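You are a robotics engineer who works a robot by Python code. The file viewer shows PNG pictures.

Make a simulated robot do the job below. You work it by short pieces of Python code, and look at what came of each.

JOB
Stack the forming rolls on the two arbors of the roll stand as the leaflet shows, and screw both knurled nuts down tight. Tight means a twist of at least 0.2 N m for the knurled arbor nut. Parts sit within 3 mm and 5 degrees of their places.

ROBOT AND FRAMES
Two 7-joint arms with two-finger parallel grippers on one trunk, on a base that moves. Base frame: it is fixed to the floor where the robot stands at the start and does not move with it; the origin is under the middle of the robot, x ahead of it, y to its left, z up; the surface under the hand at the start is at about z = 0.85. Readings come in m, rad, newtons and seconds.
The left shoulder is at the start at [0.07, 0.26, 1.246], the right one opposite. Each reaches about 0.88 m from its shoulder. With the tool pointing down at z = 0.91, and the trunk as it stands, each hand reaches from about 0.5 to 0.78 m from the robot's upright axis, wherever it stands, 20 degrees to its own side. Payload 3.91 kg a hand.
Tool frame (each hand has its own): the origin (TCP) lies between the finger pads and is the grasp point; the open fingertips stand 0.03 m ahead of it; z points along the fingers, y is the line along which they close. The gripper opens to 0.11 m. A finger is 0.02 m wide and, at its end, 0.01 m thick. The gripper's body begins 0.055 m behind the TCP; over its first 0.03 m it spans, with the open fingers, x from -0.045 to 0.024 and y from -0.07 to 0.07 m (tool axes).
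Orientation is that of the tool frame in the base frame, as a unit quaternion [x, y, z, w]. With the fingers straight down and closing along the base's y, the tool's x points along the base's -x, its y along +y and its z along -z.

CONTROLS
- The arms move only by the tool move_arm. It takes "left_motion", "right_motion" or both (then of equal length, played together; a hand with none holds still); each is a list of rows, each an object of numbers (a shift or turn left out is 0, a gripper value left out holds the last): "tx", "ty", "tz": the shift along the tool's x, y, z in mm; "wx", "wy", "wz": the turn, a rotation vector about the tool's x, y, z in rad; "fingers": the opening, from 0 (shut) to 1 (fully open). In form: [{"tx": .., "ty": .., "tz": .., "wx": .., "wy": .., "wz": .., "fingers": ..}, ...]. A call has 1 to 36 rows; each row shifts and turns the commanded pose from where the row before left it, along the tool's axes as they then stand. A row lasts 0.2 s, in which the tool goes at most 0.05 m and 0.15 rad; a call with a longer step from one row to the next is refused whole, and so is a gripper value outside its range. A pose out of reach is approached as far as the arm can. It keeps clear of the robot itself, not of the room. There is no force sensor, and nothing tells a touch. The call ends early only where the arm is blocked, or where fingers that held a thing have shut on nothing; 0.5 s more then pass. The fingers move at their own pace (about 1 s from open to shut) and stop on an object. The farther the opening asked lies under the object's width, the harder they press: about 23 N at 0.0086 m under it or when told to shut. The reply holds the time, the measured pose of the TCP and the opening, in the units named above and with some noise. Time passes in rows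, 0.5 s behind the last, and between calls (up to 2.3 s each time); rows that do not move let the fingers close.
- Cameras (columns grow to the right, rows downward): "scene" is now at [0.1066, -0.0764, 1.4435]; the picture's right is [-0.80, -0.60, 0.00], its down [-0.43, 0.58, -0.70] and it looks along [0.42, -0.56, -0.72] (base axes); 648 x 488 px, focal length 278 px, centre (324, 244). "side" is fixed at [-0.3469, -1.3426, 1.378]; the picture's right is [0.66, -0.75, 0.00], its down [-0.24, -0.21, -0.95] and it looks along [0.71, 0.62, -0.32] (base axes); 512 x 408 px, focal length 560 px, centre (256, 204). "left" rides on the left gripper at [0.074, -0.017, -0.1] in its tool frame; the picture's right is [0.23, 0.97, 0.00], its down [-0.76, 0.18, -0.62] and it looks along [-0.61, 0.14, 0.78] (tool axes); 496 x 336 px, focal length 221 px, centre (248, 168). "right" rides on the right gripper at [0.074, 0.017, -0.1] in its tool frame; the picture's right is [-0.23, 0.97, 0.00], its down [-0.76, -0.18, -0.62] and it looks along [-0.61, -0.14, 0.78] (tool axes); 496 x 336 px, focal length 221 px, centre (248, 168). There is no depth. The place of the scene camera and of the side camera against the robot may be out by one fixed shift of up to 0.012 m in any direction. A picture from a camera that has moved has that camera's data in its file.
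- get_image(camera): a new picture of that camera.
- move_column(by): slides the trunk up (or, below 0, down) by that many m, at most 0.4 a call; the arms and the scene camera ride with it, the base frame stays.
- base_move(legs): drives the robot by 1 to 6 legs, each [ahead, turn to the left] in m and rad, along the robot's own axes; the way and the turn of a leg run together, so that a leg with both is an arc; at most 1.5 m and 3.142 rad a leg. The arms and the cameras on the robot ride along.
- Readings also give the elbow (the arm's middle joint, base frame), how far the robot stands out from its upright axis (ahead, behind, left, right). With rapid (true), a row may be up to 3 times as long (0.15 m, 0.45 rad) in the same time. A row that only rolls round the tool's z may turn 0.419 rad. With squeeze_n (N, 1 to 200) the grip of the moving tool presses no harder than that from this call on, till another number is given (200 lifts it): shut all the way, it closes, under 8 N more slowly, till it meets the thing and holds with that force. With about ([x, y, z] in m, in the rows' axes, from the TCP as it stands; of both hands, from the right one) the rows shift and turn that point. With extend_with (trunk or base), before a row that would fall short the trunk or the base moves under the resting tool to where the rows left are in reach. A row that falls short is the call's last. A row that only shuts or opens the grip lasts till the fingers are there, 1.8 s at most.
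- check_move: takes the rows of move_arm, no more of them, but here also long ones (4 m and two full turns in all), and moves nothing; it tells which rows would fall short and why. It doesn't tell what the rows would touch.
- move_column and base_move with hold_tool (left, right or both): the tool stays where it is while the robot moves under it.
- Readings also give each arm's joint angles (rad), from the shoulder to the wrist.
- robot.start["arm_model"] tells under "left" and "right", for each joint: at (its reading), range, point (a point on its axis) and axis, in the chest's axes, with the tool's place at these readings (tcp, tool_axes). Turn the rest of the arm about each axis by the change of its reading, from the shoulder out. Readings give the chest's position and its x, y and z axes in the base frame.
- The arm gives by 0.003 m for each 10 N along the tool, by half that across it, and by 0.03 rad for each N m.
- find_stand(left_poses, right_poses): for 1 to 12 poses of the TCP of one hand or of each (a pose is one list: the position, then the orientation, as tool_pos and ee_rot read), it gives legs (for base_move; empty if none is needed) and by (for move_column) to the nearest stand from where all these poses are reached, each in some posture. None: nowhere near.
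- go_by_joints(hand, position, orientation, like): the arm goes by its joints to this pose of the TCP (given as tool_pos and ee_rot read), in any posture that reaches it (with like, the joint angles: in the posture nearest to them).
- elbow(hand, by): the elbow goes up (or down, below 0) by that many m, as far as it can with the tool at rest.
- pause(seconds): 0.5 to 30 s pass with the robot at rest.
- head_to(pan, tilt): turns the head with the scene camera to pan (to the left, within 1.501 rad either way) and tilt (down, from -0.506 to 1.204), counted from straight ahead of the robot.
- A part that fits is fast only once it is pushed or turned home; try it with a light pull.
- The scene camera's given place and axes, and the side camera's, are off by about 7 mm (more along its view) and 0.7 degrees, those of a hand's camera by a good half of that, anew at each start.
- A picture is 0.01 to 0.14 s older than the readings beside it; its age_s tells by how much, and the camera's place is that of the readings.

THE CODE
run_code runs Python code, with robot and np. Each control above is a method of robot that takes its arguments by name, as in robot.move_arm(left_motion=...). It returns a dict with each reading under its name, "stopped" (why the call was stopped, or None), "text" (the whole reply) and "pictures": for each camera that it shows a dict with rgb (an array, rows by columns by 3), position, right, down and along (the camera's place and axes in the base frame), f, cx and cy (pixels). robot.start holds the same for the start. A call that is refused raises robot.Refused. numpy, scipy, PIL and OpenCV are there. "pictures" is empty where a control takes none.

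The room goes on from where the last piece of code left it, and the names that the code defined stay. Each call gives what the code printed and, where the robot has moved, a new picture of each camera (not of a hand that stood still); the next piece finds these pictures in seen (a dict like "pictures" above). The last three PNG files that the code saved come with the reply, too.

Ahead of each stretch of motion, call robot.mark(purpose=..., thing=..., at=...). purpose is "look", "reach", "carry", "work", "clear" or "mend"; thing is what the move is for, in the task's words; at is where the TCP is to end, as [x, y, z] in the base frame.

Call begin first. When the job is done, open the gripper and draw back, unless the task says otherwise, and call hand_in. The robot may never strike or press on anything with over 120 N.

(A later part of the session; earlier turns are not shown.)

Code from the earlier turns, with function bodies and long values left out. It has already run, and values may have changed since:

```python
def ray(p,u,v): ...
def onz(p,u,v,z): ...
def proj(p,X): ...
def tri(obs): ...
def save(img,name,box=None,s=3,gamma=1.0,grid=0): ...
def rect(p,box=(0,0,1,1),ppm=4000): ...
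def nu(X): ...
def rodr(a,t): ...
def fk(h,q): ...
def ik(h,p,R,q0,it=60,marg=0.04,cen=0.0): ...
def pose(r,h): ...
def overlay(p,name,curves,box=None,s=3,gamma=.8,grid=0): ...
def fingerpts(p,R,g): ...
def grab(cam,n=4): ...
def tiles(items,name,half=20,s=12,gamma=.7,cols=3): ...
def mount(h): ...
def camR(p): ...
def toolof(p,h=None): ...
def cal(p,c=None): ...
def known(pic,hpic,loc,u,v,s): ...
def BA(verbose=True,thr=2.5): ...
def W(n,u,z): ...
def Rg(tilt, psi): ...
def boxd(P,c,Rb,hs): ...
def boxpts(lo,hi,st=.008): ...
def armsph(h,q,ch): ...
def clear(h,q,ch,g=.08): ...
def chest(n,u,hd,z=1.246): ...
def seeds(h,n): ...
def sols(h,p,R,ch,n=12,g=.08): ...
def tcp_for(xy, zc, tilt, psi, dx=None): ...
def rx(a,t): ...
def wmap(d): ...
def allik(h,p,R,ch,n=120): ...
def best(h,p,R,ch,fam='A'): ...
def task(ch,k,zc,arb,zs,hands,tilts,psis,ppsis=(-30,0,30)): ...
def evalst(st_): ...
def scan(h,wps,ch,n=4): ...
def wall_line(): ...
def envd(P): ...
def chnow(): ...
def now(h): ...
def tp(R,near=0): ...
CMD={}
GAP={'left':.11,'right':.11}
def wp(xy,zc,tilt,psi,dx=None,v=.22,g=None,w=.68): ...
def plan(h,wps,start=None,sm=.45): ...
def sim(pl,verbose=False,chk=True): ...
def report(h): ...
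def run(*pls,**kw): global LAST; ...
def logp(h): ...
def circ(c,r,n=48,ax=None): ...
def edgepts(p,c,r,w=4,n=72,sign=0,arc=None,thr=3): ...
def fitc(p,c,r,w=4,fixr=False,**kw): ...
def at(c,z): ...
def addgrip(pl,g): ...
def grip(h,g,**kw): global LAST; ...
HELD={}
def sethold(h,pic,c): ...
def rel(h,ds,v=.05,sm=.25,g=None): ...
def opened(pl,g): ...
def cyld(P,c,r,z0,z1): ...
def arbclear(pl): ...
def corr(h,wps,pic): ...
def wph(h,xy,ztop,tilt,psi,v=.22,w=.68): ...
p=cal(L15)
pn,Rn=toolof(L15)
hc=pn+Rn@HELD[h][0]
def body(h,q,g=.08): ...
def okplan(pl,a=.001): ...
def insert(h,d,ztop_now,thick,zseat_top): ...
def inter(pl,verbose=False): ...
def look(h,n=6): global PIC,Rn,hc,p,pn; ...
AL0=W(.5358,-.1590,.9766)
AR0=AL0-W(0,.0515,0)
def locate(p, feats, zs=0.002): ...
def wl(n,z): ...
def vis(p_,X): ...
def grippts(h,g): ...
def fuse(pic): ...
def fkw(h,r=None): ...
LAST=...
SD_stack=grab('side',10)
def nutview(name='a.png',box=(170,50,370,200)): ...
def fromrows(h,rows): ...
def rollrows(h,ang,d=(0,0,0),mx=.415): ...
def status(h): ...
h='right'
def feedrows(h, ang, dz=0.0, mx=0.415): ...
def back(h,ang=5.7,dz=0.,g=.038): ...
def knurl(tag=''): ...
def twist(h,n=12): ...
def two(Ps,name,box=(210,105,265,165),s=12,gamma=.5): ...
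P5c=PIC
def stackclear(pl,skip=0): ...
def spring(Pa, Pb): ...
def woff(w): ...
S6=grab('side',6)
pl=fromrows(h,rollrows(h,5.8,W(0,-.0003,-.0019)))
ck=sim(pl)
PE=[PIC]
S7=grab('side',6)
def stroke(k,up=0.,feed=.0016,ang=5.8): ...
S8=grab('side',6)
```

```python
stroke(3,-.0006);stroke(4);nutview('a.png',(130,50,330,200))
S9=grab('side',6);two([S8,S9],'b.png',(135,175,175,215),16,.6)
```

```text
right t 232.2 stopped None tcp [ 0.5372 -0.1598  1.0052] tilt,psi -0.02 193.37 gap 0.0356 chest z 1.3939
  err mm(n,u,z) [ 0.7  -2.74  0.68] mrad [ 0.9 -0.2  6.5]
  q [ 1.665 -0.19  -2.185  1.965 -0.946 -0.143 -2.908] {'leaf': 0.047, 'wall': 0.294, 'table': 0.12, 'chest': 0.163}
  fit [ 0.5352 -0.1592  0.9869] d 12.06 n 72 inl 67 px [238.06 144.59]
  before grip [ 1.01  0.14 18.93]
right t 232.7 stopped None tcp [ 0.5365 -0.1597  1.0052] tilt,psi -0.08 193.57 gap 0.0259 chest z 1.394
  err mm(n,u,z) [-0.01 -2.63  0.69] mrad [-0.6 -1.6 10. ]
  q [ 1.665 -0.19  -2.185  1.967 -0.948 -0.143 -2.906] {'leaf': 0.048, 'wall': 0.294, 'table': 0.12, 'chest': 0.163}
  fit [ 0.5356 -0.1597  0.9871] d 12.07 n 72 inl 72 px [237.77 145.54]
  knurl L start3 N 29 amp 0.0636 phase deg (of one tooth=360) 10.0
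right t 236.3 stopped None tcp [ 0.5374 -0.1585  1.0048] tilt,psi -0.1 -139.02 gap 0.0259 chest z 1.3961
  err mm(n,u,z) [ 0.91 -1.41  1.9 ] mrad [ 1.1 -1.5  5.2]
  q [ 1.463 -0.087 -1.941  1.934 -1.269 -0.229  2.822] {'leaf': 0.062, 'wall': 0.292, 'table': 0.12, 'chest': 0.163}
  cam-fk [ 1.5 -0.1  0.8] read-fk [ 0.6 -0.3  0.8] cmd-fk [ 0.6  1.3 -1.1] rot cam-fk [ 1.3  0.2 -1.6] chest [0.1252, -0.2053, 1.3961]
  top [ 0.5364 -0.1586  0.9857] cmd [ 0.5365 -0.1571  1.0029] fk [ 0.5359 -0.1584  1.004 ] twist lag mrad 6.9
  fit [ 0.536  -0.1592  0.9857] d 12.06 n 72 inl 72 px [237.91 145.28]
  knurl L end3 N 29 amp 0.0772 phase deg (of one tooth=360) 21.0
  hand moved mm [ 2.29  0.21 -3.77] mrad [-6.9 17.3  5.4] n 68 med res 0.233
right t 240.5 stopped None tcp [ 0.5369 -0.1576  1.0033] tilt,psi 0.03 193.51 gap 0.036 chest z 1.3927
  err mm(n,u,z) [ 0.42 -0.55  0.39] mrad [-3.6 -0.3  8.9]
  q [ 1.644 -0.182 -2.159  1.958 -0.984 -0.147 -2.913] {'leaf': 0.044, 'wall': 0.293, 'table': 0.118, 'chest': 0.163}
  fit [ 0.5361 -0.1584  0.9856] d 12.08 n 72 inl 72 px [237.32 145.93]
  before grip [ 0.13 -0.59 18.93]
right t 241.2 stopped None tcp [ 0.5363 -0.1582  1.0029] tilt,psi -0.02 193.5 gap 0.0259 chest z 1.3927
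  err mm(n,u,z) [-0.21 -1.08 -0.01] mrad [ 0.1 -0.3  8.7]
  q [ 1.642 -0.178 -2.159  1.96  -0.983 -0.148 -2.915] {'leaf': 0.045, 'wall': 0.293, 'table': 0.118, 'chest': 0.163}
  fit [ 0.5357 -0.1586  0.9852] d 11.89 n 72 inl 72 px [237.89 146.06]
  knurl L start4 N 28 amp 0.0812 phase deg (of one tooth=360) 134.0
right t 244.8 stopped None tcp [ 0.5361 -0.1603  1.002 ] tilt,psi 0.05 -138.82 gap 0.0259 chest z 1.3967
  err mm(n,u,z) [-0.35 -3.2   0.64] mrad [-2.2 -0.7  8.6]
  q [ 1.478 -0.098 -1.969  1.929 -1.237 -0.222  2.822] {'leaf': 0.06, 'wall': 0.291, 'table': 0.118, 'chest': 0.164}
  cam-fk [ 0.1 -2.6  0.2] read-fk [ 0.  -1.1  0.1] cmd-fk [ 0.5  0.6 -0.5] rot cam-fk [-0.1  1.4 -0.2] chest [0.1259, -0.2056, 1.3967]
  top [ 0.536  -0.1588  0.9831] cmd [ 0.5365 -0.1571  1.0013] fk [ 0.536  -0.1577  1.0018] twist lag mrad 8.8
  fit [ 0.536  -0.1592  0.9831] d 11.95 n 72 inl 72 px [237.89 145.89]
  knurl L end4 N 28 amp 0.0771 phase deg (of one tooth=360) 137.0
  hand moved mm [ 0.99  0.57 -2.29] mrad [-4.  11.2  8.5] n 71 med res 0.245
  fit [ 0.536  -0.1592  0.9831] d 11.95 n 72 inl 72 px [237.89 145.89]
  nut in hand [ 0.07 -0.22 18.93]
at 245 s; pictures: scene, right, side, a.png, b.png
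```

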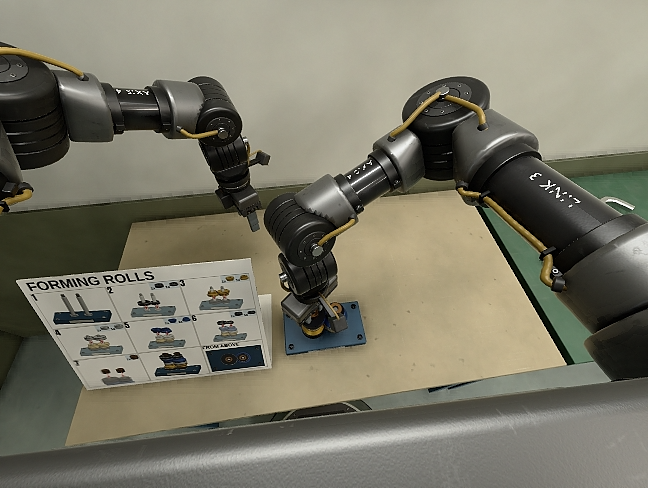

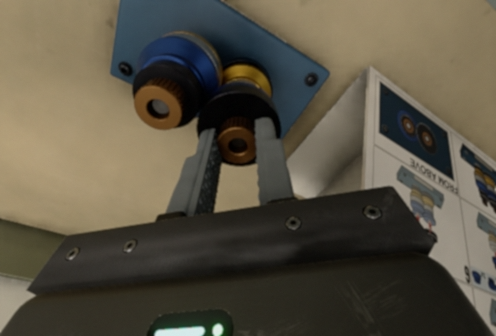

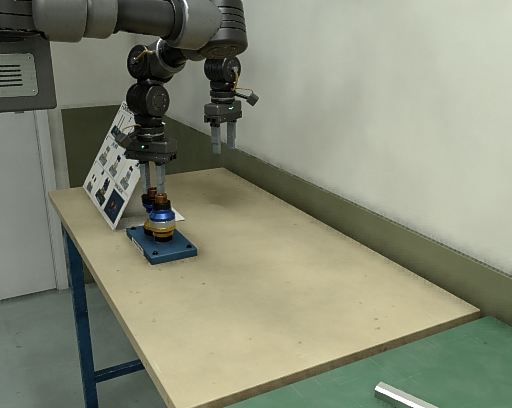

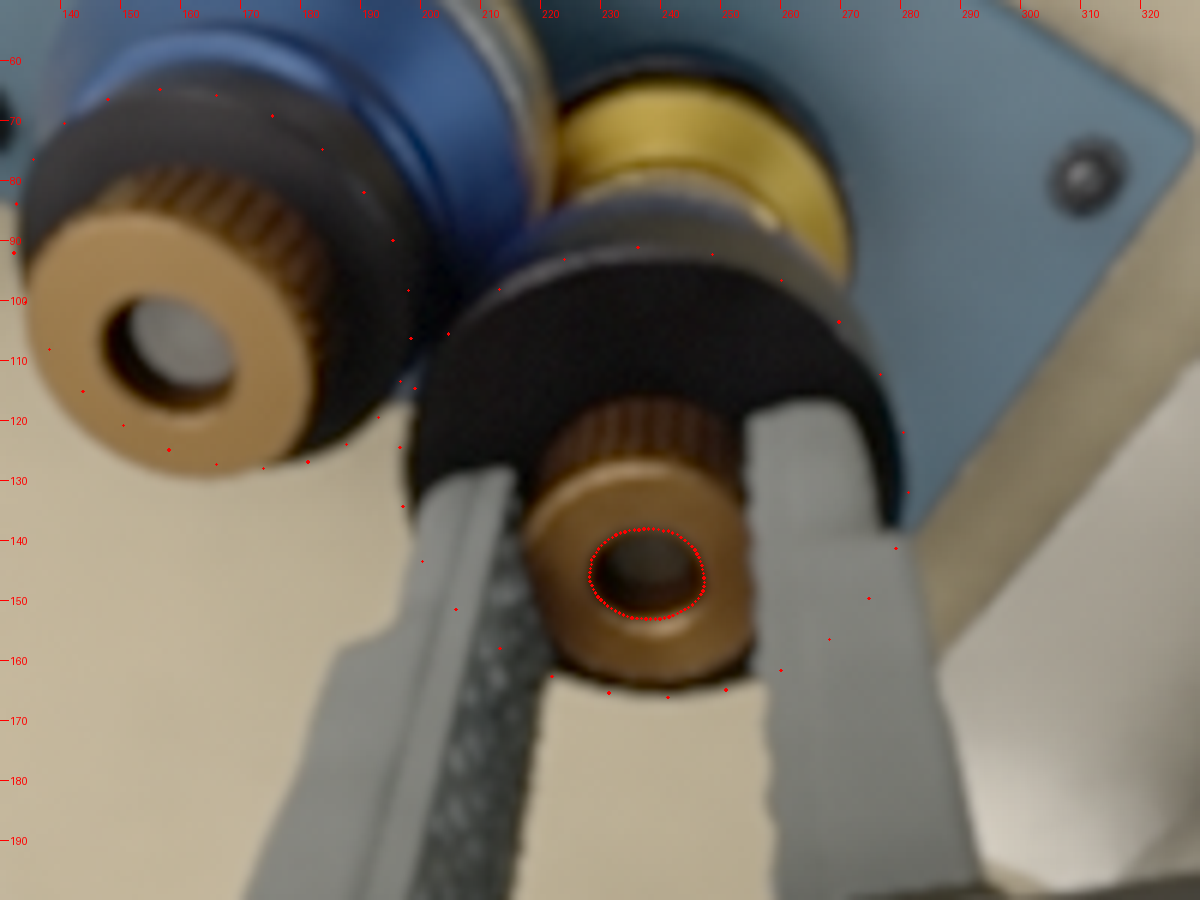

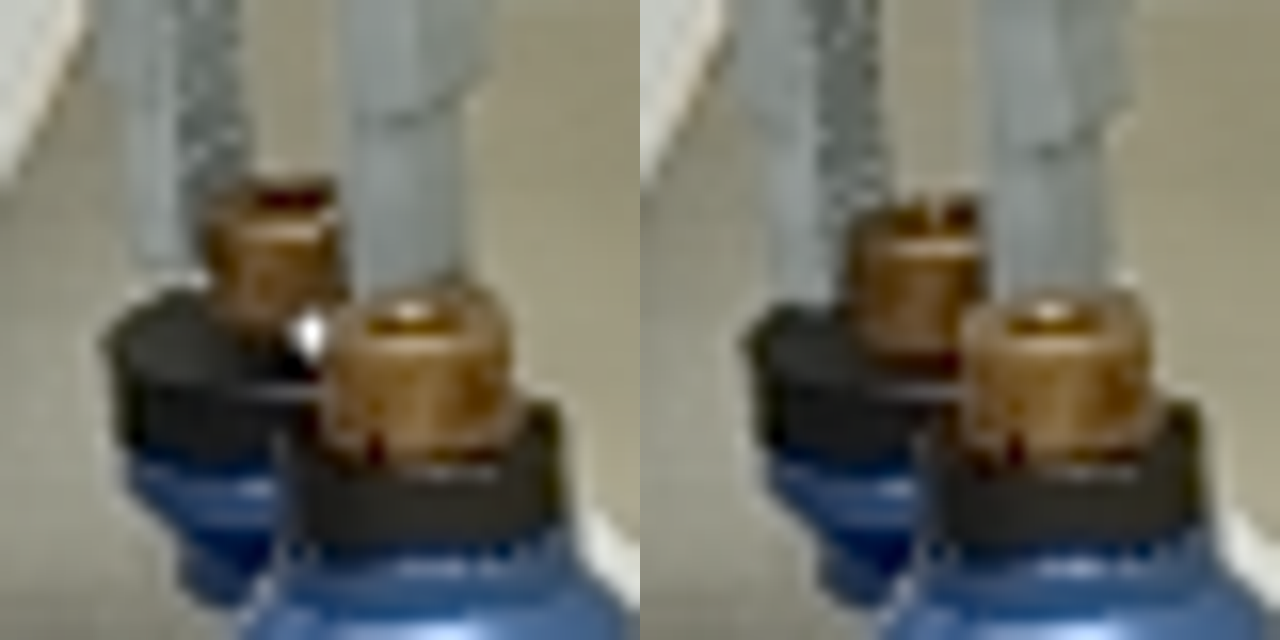

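```python
look(h,8);Pa=PIC;knurl('before open');qa=np.array(LAST[h+'_joint angles'])
grip(h,.036);look(h,8);Pb=PIC;knurl('open');spring(Pa,Pb);print(np.array(LAST[h+'_joint angles'])-qa);CTRL=(Pa,Pb)
run(fromrows(h,rollrows(h,-5.8)))
grip(h,.012);look(h);knurl('L start5')
run(fromrows(h,[dict(tz=.8,wz=.14)]+[dict(wz=5.66/14)]*14));status(h);knurl('L end5');PE.append(PIC)
nutview('a.png',(130,50,330,200))
S10=grab('side',6);two([S9,S10],'b.png',(135,175,175,215),16,.6)
```

```text
fit [ 0.536  -0.1592  0.9831] d 11.95 n 72 inl 71 px [237.87 145.88]
  knurl before open N 28 amp 0.0828 phase deg (of one tooth=360) 135.0
right t 245.5 stopped None tcp [ 0.5369 -0.1592  1.0023] tilt,psi 0.02 -138.86 gap 0.036 chest z 1.3967
  err mm(n,u,z) [ 0.47 -2.09  0.98] mrad [-2.1 -1.3  8. ]
  q [ 1.48  -0.096 -1.969  1.934 -1.237 -0.222  2.824] {'leaf': 0.061, 'wall': 0.29, 'table': 0.119, 'chest': 0.163}
  fit [ 0.5357 -0.1589  0.9838] d 12.01 n 72 inl 72 px [238.36 145.81]
  knurl open N 29 amp 0.078 phase deg (of one tooth=360) 132.0
  hand moved mm [-0.08 -0.45  0.66] mrad [-2.4 -1.  -4.5] n 71 med res 0.165
[0.002 0.002 0.    0.005 0.    0.    0.002]
right t 249.2 stopped None tcp [ 0.536  -0.1589  1.0022] tilt,psi -0.11 193.52 gap 0.036 chest z 1.3947
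  err mm(n,u,z) [-0.44 -1.86  0.84] mrad [ 3.9 -1.   9. ]
  q [ 1.66  -0.194 -2.196  1.96  -0.935 -0.148 -2.913] {'leaf': 0.047, 'wall': 0.295, 'table': 0.117, 'chest': 0.163}
right t 249.9 stopped None tcp [ 0.5361 -0.1587  1.0021] tilt,psi -0.09 193.55 gap 0.0263 chest z 1.3947
  err mm(n,u,z) [-0.32 -1.65  0.72] mrad [ 4.  -0.7  9.6]
  q [ 1.658 -0.194 -2.196  1.958 -0.935 -0.147 -2.915] {'leaf': 0.046, 'wall': 0.295, 'table': 0.116, 'chest': 0.164}
  fit [ 0.5355 -0.1588  0.9833] d 12.27 n 72 inl 72 px [237.65 145.99]
  knurl L start5 N 28 amp 0.0849 phase deg (of one tooth=360) -142.0
right t 253.4 stopped None tcp [ 0.5357 -0.1599  1.0012] tilt,psi 0.0 -138.73 gap 0.0259 chest z 1.3952
  err mm(n,u,z) [-0.81 -2.87  0.66] mrad [ 0.2  0.2 10.3]
  q [ 1.457 -0.087 -1.946  1.927 -1.265 -0.23   2.81 ] {'leaf': 0.06, 'wall': 0.293, 'table': 0.116, 'chest': 0.164}
  cam-fk [ 0.2 -1.3  0.6] read-fk [-0.8 -0.   1.7] cmd-fk [ 1.   1.6 -0. ] rot cam-fk [ 0.9 -2.  -1.7] chest [0.1244, -0.2034, 1.3952]
  top [ 0.5352 -0.1592  0.9825] cmd [ 0.5365 -0.1571  1.0005] fk [ 0.5354 -0.1587  1.0006] twist lag mrad 12.0
  fit [ 0.5356 -0.1591  0.9825] d 12.19 n 72 inl 72 px [238.2  146.67]
  knurl L end5 N 28 amp 0.0836 phase deg (of one tooth=360) 151.0
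  fit [ 0.5356 -0.1591  0.9825] d 12.19 n 72 inl 72 px [238.2  146.67]
  nut in hand [-0.55 -0.18 18.93]
at 253 s; pictures: scene, side, a.png, b.png
```

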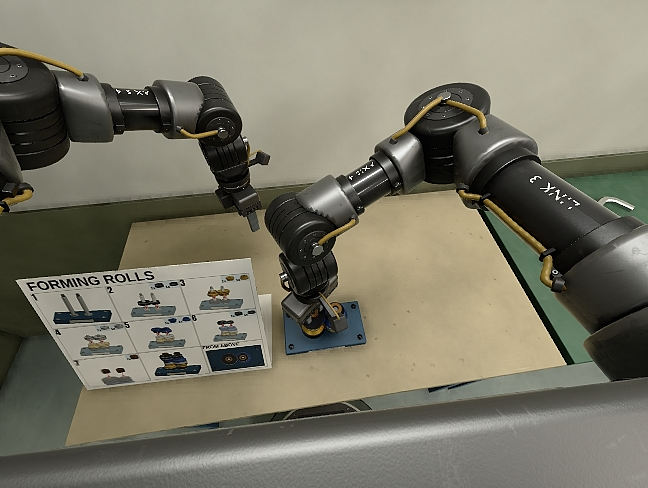

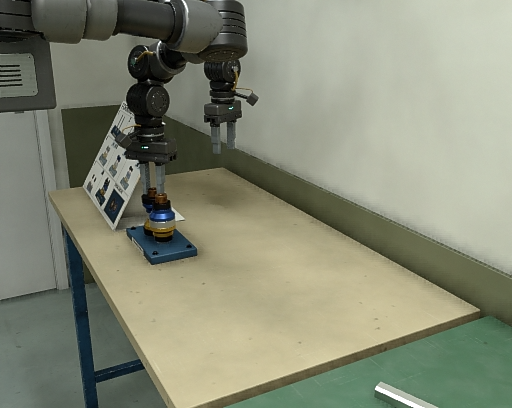

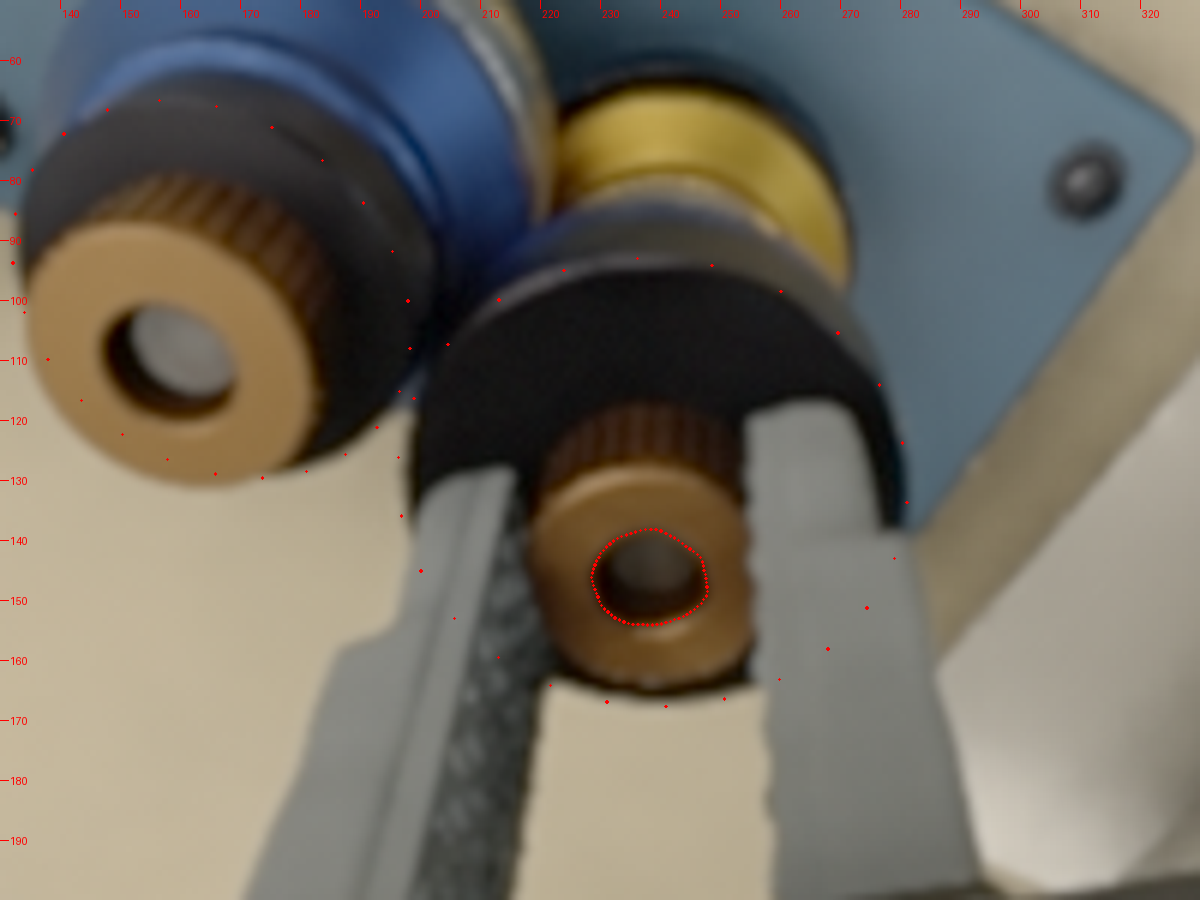

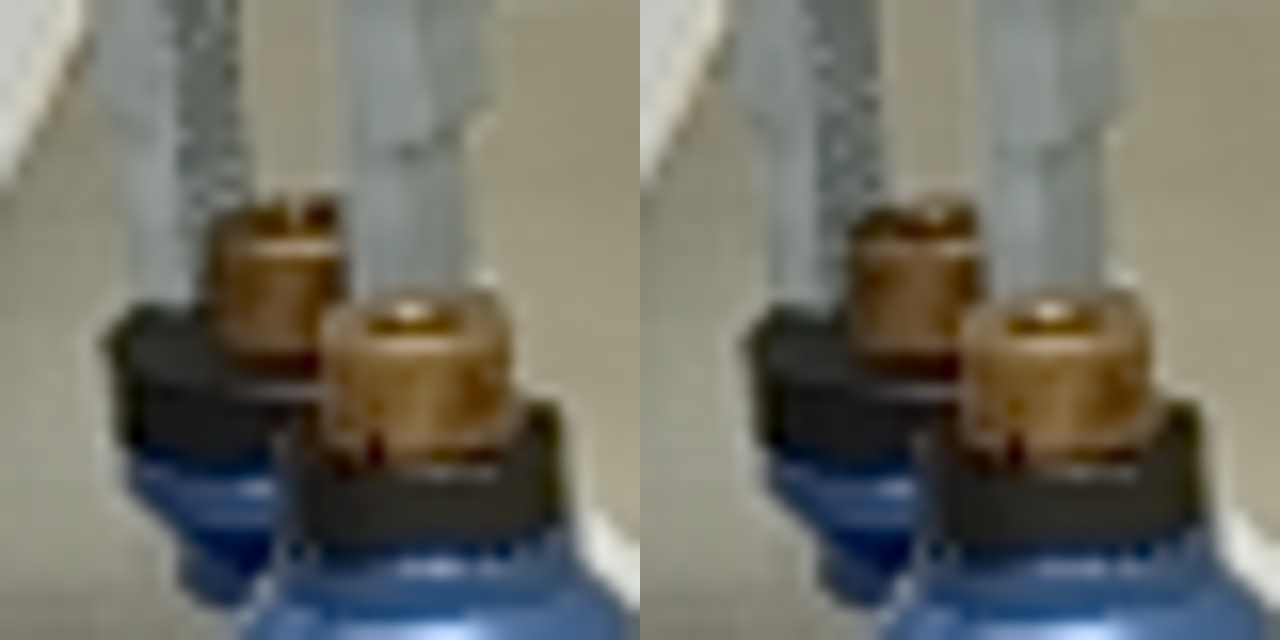

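```python
PL5=PIC
run(fromrows(h,[dict(wz=.105)]));status(h);knurl('L 5d');PL5d=PIC
two([P5c,PE[-2],PL5,PL5d],'a.png',(212,105,262,168),9,.45)
```

```text
right t 254.0 stopped None tcp [ 0.5358 -0.1588  1.0011] tilt,psi 0.17 -144.57 gap 0.0261 chest z 1.3952
  err mm(n,u,z) [-0.7  -1.76  0.55] mrad [-1.6  2.5 13.3]
  q [ 1.45  -0.084 -1.936  1.925 -1.276 -0.232  2.911] {'leaf': 0.061, 'wall': 0.293, 'table': 0.116, 'chest': 0.164}
  cam-fk [ 0.2 -0.4  0.3] read-fk [-0.7  0.   1.5] cmd-fk [ 0.9  1.3 -0.3] rot cam-fk [-0.7  0.2  0.8] chest [0.1249, -0.2034, 1.3952]
  top [ 0.5353 -0.1587  0.9826] cmd [ 0.5365 -0.1571  1.0005] fk [ 0.5356 -0.1584  1.0008] twist lag mrad 12.5
  fit [ 0.5355 -0.1589  0.9826] d 12.24 n 72 inl 69 px [237.88 146.18]
  knurl L 5d N 28 amp 0.0827 phase deg (of one tooth=360) -48.0
at 254 s; pictures: scene, right, side, a.png
```

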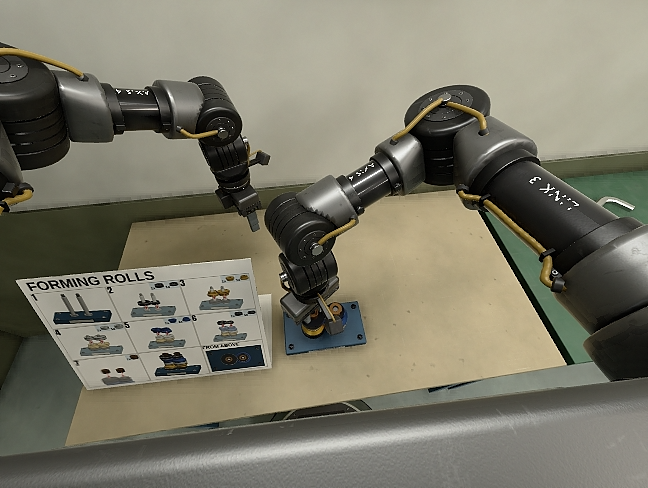

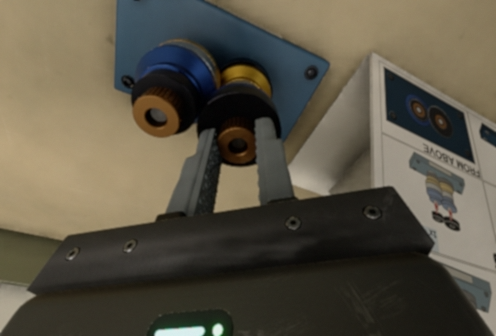

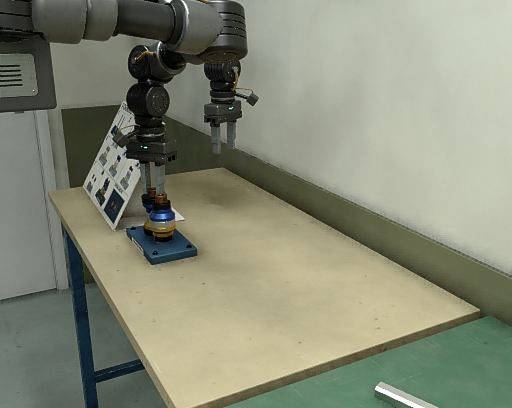

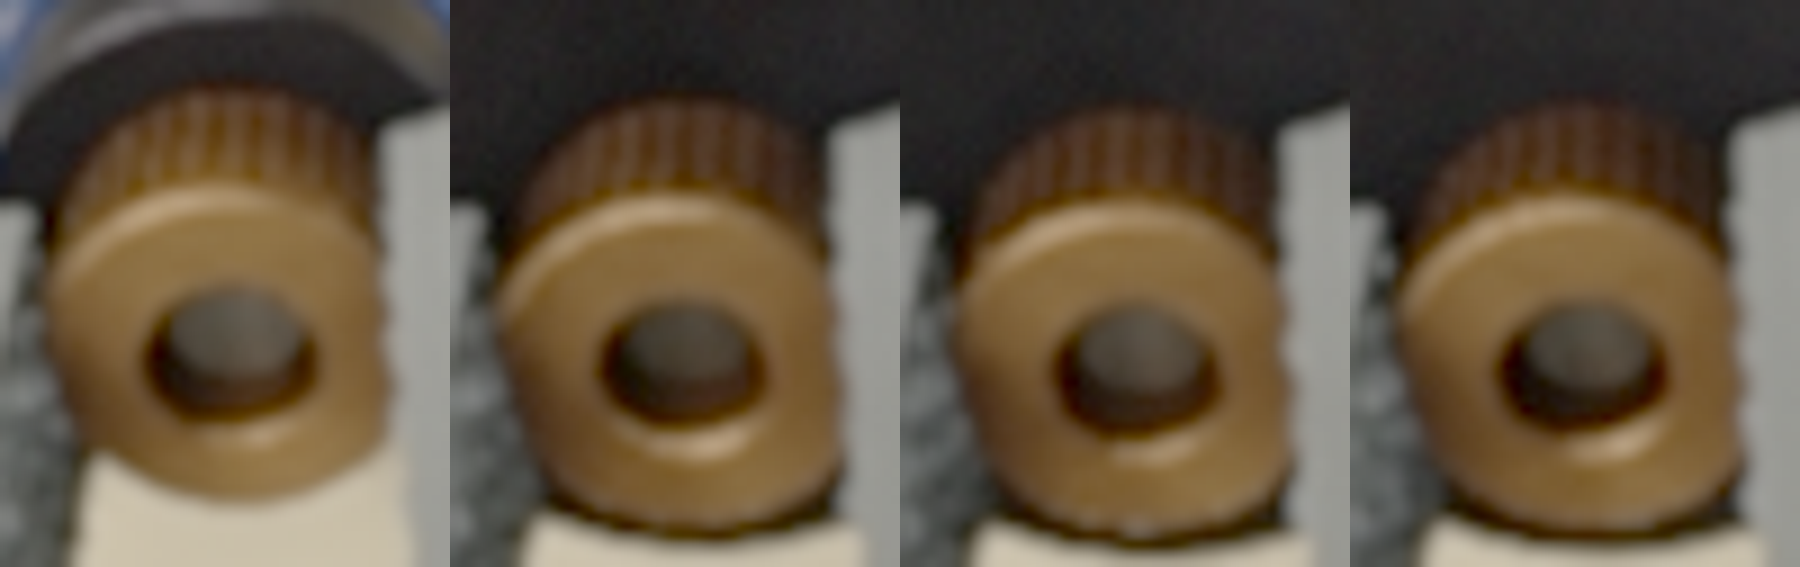

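```python
look(h,8);Pa=PIC;ho,_,_=fitc(p,hc,.0062,2.5);za=fkw(h)[0][2];Sa=grab('side',6)
run(fromrows(h,[dict(tz=-3.5)]*2));status(h);Pb=PIC;ho,_,_=fitc(p,hc,.0062,4);print('hand rose by mm',(fkw(h)[0][2]-za)*1000);spring(Pa,Pb)
Sb=grab('side',6);two([Pa,Pb],'a.png',(200,100,275,170),10,.5);two([Sa,Sb],'b.png',(120,170,205,270),8,.6)
```

```text
fit [ 0.5355 -0.1589  0.9826] d 12.26 n 72 inl 69 px [237.88 146.2 ]
right t 254.7 stopped None tcp [ 0.5375 -0.1608  1.0043] tilt,psi 0.17 -144.97 gap 0.0262 chest z 1.3958
  err mm(n,u,z) [ 0.99 -3.75 -3.18] mrad [-0.1  3.5  6.3]
  q [ 1.504 -0.105 -1.995  1.937 -1.199 -0.206  2.937] {'leaf': 0.061, 'wall': 0.29, 'table': 0.118, 'chest': 0.163}
  cam-fk [ 2.2 -2.9  1.2] read-fk [ 1.7 -0.8  0. ] cmd-fk [1.2 0.9 4.4] rot cam-fk [-0.2  0.8 -0.8] chest [0.1263, -0.2051, 1.3958]
  top [ 0.5363 -0.1591  0.9847] cmd [ 0.5365 -0.1571  1.0075] fk [ 0.5353 -0.1579  1.0032] twist lag mrad 7.1
  fit [ 0.5351 -0.1598  0.9847] d 11.94 n 72 inl 68 px [237.9 144.2]
hand rose by mm 2.372246076220552
  hand moved mm [-1.3 -0.5  5.3] mrad [ 8.4 -4.3 -4.8] n 74 med res 0.205
at 255 s; pictures: scene, side, a.png, b.png
```

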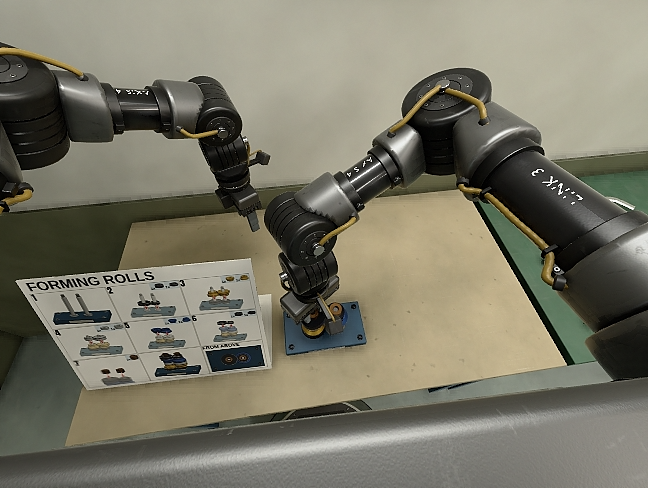

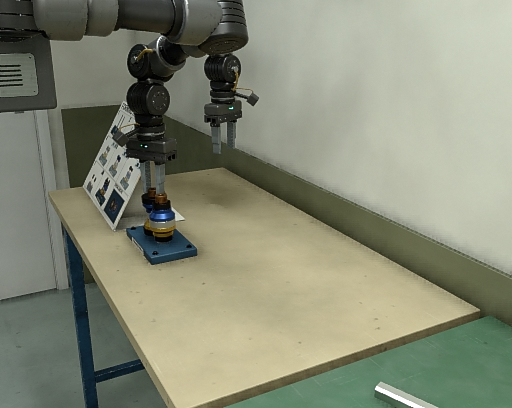

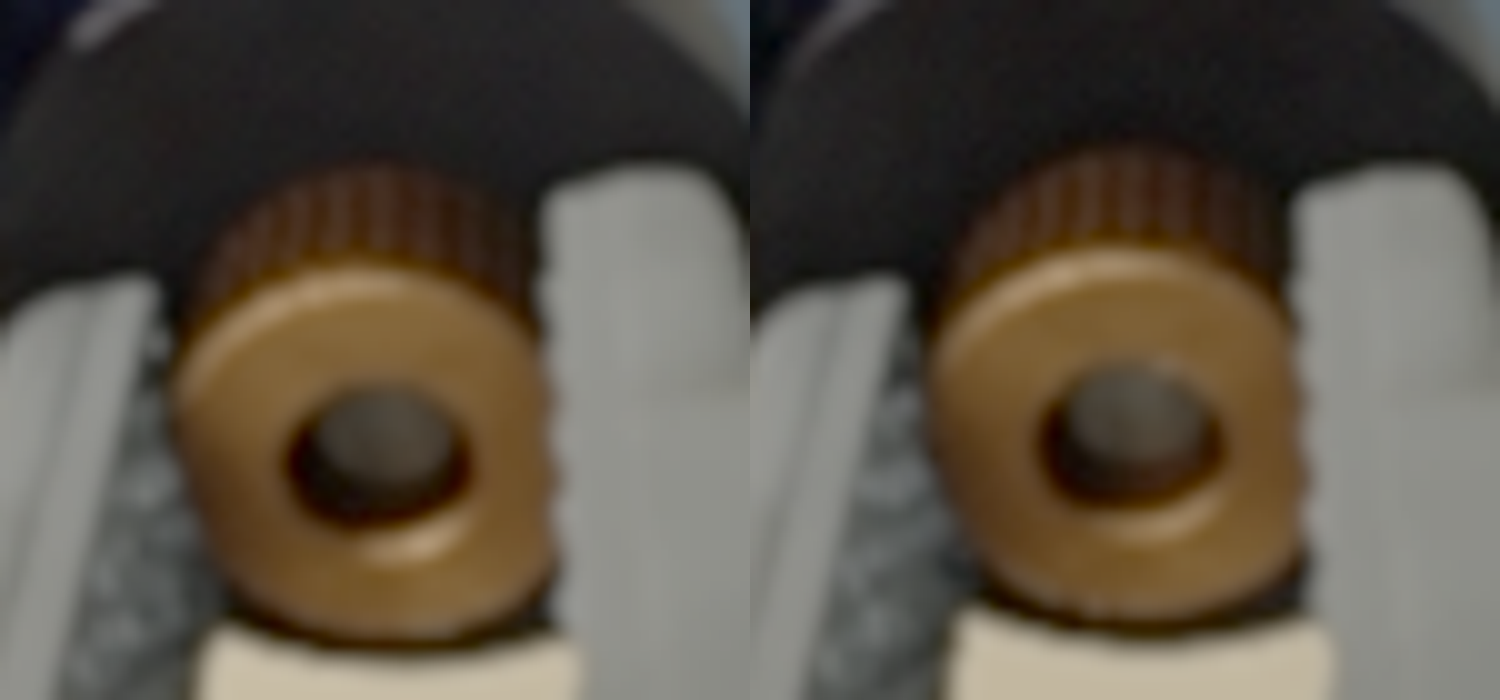

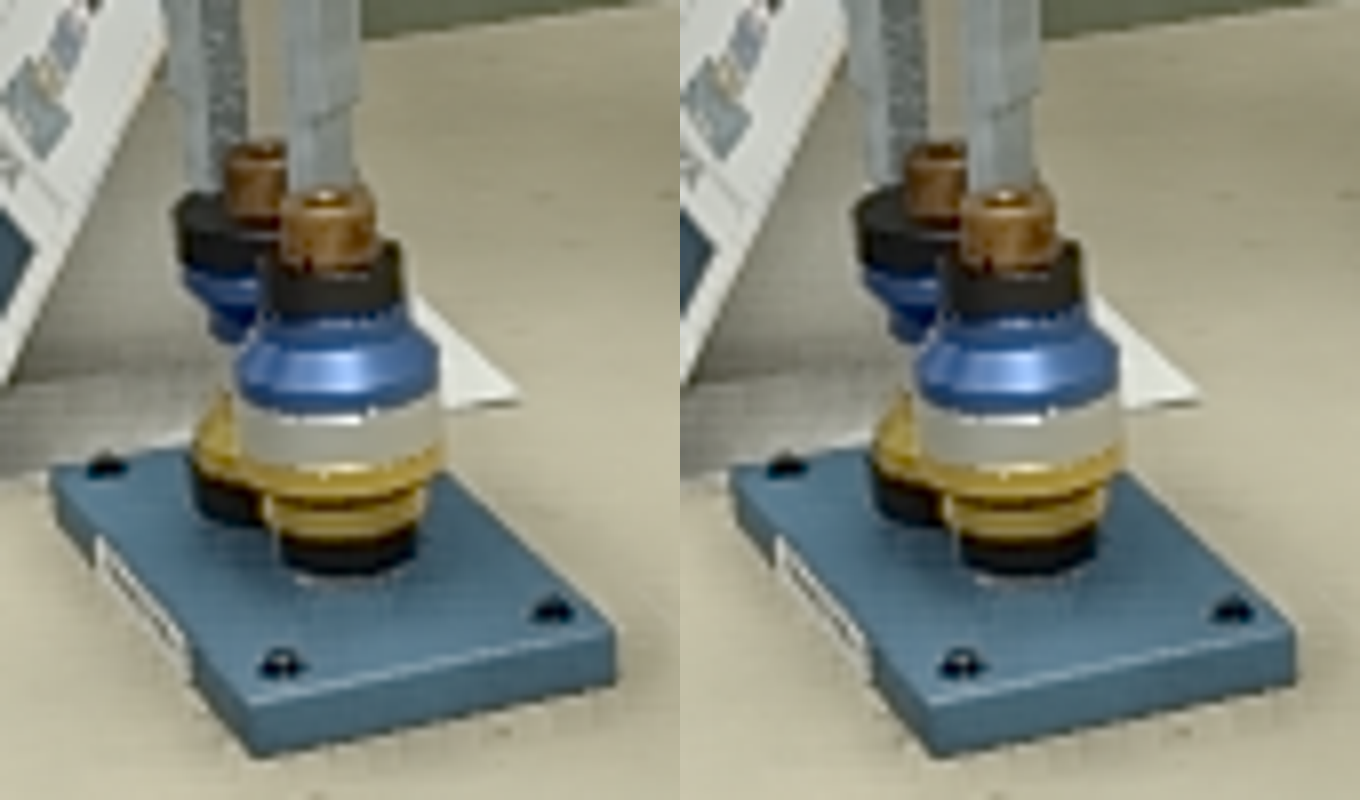

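```python
LAST=robot.pause(seconds=1.0);report(h);status(h);Pc=PIC;ho,_,_=fitc(p,hc,.0062,4);print('hand rose by mm',(fkw(h)[0][2]-za)*1000)
two([Pa,Pb,Pc],'a.png',(200,100,275,170),8,.5)
```

```text
right t 255.7 stopped None tcp [ 0.5375 -0.1607  1.0046] tilt,psi 0.17 -144.95 gap 0.0259 chest z 1.3959
  err mm(n,u,z) [ 1.05 -3.67 -2.89] mrad [0.  3.7 6.7]
  q [ 1.504 -0.105 -1.993  1.937 -1.201 -0.204  2.936] {'leaf': 0.061, 'wall': 0.29, 'table': 0.119, 'chest': 0.163}
  cam-fk [ 2.4 -2.9  1. ] read-fk [ 1.9 -0.9 -0.1] cmd-fk [1.3 0.7 3.9] rot cam-fk [ 0.1 -0.5 -1.7] chest [0.1262, -0.2052, 1.3959]
  top [ 0.5362 -0.159   0.9851] cmd [ 0.5365 -0.1571  1.0075] fk [ 0.5351 -0.1578  1.0037] twist lag mrad 8.4
  fit [ 0.5346 -0.1597  0.9851] d 12.08 n 72 inl 68 px [238.2  143.69]
hand rose by mm 2.864724877283953
at 256 s; pictures: scene, side, a.png
```

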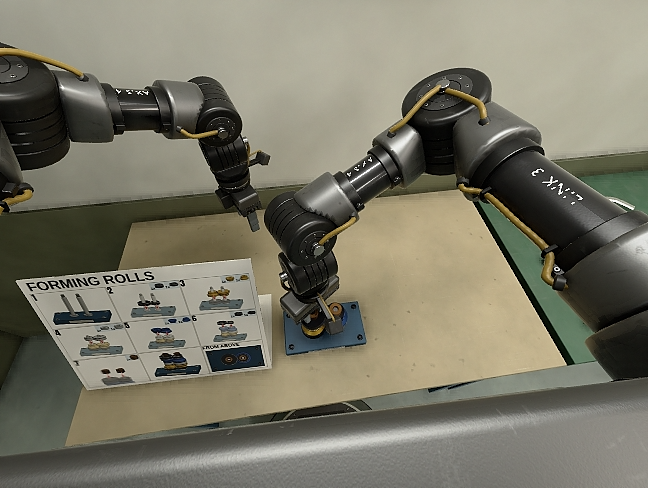

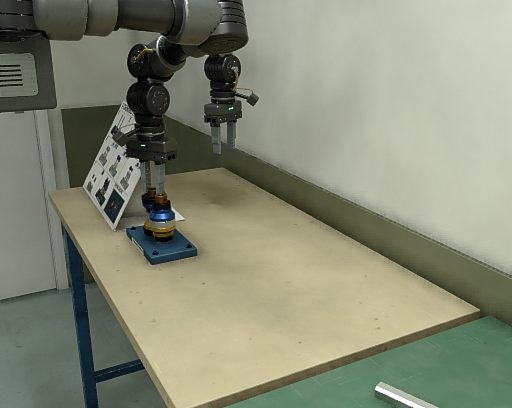

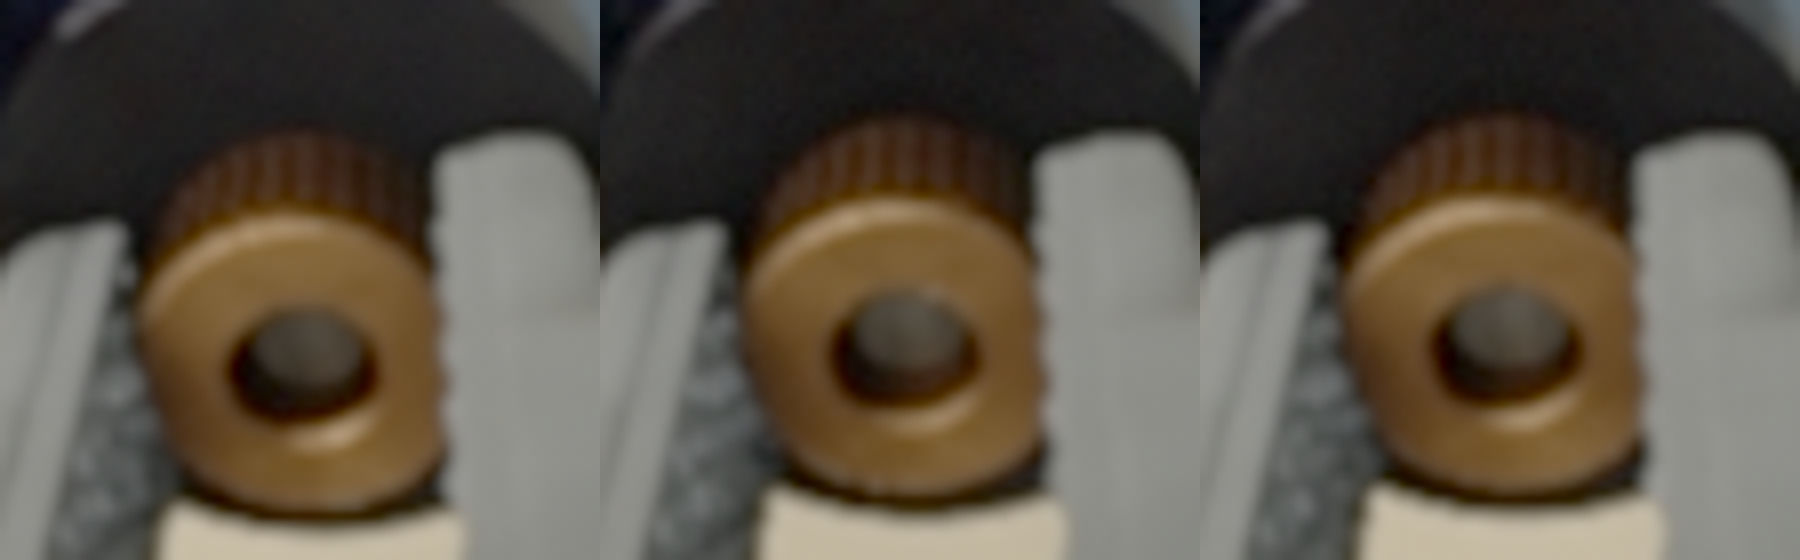

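```python
q0=np.array(robot.start['right_joint angles']);q1=np.array(LAST['right_joint angles']);print(q0,robot.start['right_tool_pos'],robot.start['right_ee_rot'])
def jac(q):
    p0=fk('right',q)[0];return np.array([(fk('right',q+1e-5*np.eye(7)[i])[0]-p0)/1e-5 for i in range(7)]).T
J0,J1=jac(q0),jac(q1);print(np.round(J0,3));print(np.round(J1,3))
for name,c_ in dict(equal=[1]*7,soft_wrist=[1,1,1,1,3,3,3],graded=[1,1,2,2,4,4,4],g2=[1,1,1,3,3,3,3]).items():
    C0=(J0**2)@np.array(c_);C1=(J1**2)@np.array(c_);s=.3/C0[2];print(name,'start mm/N',np.round(C0*s,3),'now',np.round(C1*s,3),'pull N',round(4.6/(C1[2]*s),1),'twist',round(4.6/(C1[2]*s)*.013,2))
```

```text
[-0.183  2.297  0.298  1.89  -1.356  0.686  2.149] [0.3932, -0.5012, 1.226] [0.001, 1.0, 0.0, 0.0]
[[ 0.02   0.044  0.172 -0.198  0.188 -0.104  0.   ]
 [ 0.     0.039  0.213  0.144  0.122  0.159  0.   ]
 [ 0.323  0.237  0.212 -0.162 -0.     0.    -0.   ]]
[[ 0.392  0.261 -0.024 -0.322 -0.114 -0.171  0.   ]
 [ 0.    -0.3    0.37  -0.082  0.238 -0.082  0.   ]
 [ 0.275 -0.017  0.231  0.043  0.     0.001 -0.   ]]
equal start mm/N [0.152 0.14  0.3  ] now [0.476 0.385 0.17 ] pull N 27.1 twist 0.35
soft_wrist start mm/N [0.271 0.244 0.3  ] now [0.586 0.549 0.17 ] pull N 27.1 twist 0.35
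graded start mm/N [0.321 0.292 0.3  ] now [0.592 0.624 0.184] pull N 25.0 twist 0.32
g2 start mm/N [0.304 0.243 0.3  ] now [0.695 0.461 0.142] pull N 32.4 twist 0.42
at 256 s; pictures: none, as the robot has not moved
```

```python
HELD.pop(h,None);GAP[h]=.038
pl=opened(rel(h,[W(0,0,.04),W(0,-.09,.10)],v=[.1,.18],sm=.4),.038)
ck=sim(pl);stackclear(pl);assert 'every row' in ck['text']
robot.mark(purpose='clear',thing='knurled arbor nut',at=[float(x) for x in pl['poses'][-1][0]])
run(pl);look(h,8)
cl,_,El=fitc(p,at(AL0,.9822),.0062,2.5);cr,_,Er=fitc(p,at(AR0,.9822),.0062,2.5)
u,v=proj(p,at((AL0+AR0)/2,.94));save(PIC,'a.png',(int(u-70),max(0,int(v-65)),int(u+70),int(v+65)),8,gamma=.7)
SF=grab('side',8);two([SD_stack,SF],'b.png',(130,175,190,255),11,.6)
SCF=grab('scene',6);save(SCF,'c.png',(10,245,390,400),5,gamma=.8)
```

```text
sim 9 rows {'leaf': 0.061, 'wall': 0.285, 'table': 0.123, 'chest': 0.159, 'err': -0.009} [ 1.6   0.2  -1.7   2.27 -1.45 -0.05  2.98]
every row is in reach
stack clearance [10 12 16 29 45 62 79 90 95]
right t 258.3 stopped None tcp [ 0.5398 -0.2497  1.1076] tilt,psi 0.05 -144.51 gap 0.0383 chest z 1.3915
  err mm(n,u,z) [ 3.35 -2.66  0.09] mrad [ 5.   4.6 14.4]
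  q [ 1.606  0.192 -1.684  2.3   -1.463 -0.045  3.014] {'leaf': 0.161, 'wall': 0.289, 'table': 0.224, 'chest': 0.165}
  fit [ 0.5357 -0.1591  0.9822] d 9.16 n 72 inl 72 px [317.07 116.4 ]
  fit [ 0.5355 -0.2106  0.9822] d 9.84 n 72 inl 72 px [275.94  99.15]
at 258 s; pictures: scene, right, side, a.png, b.png, c.png
```

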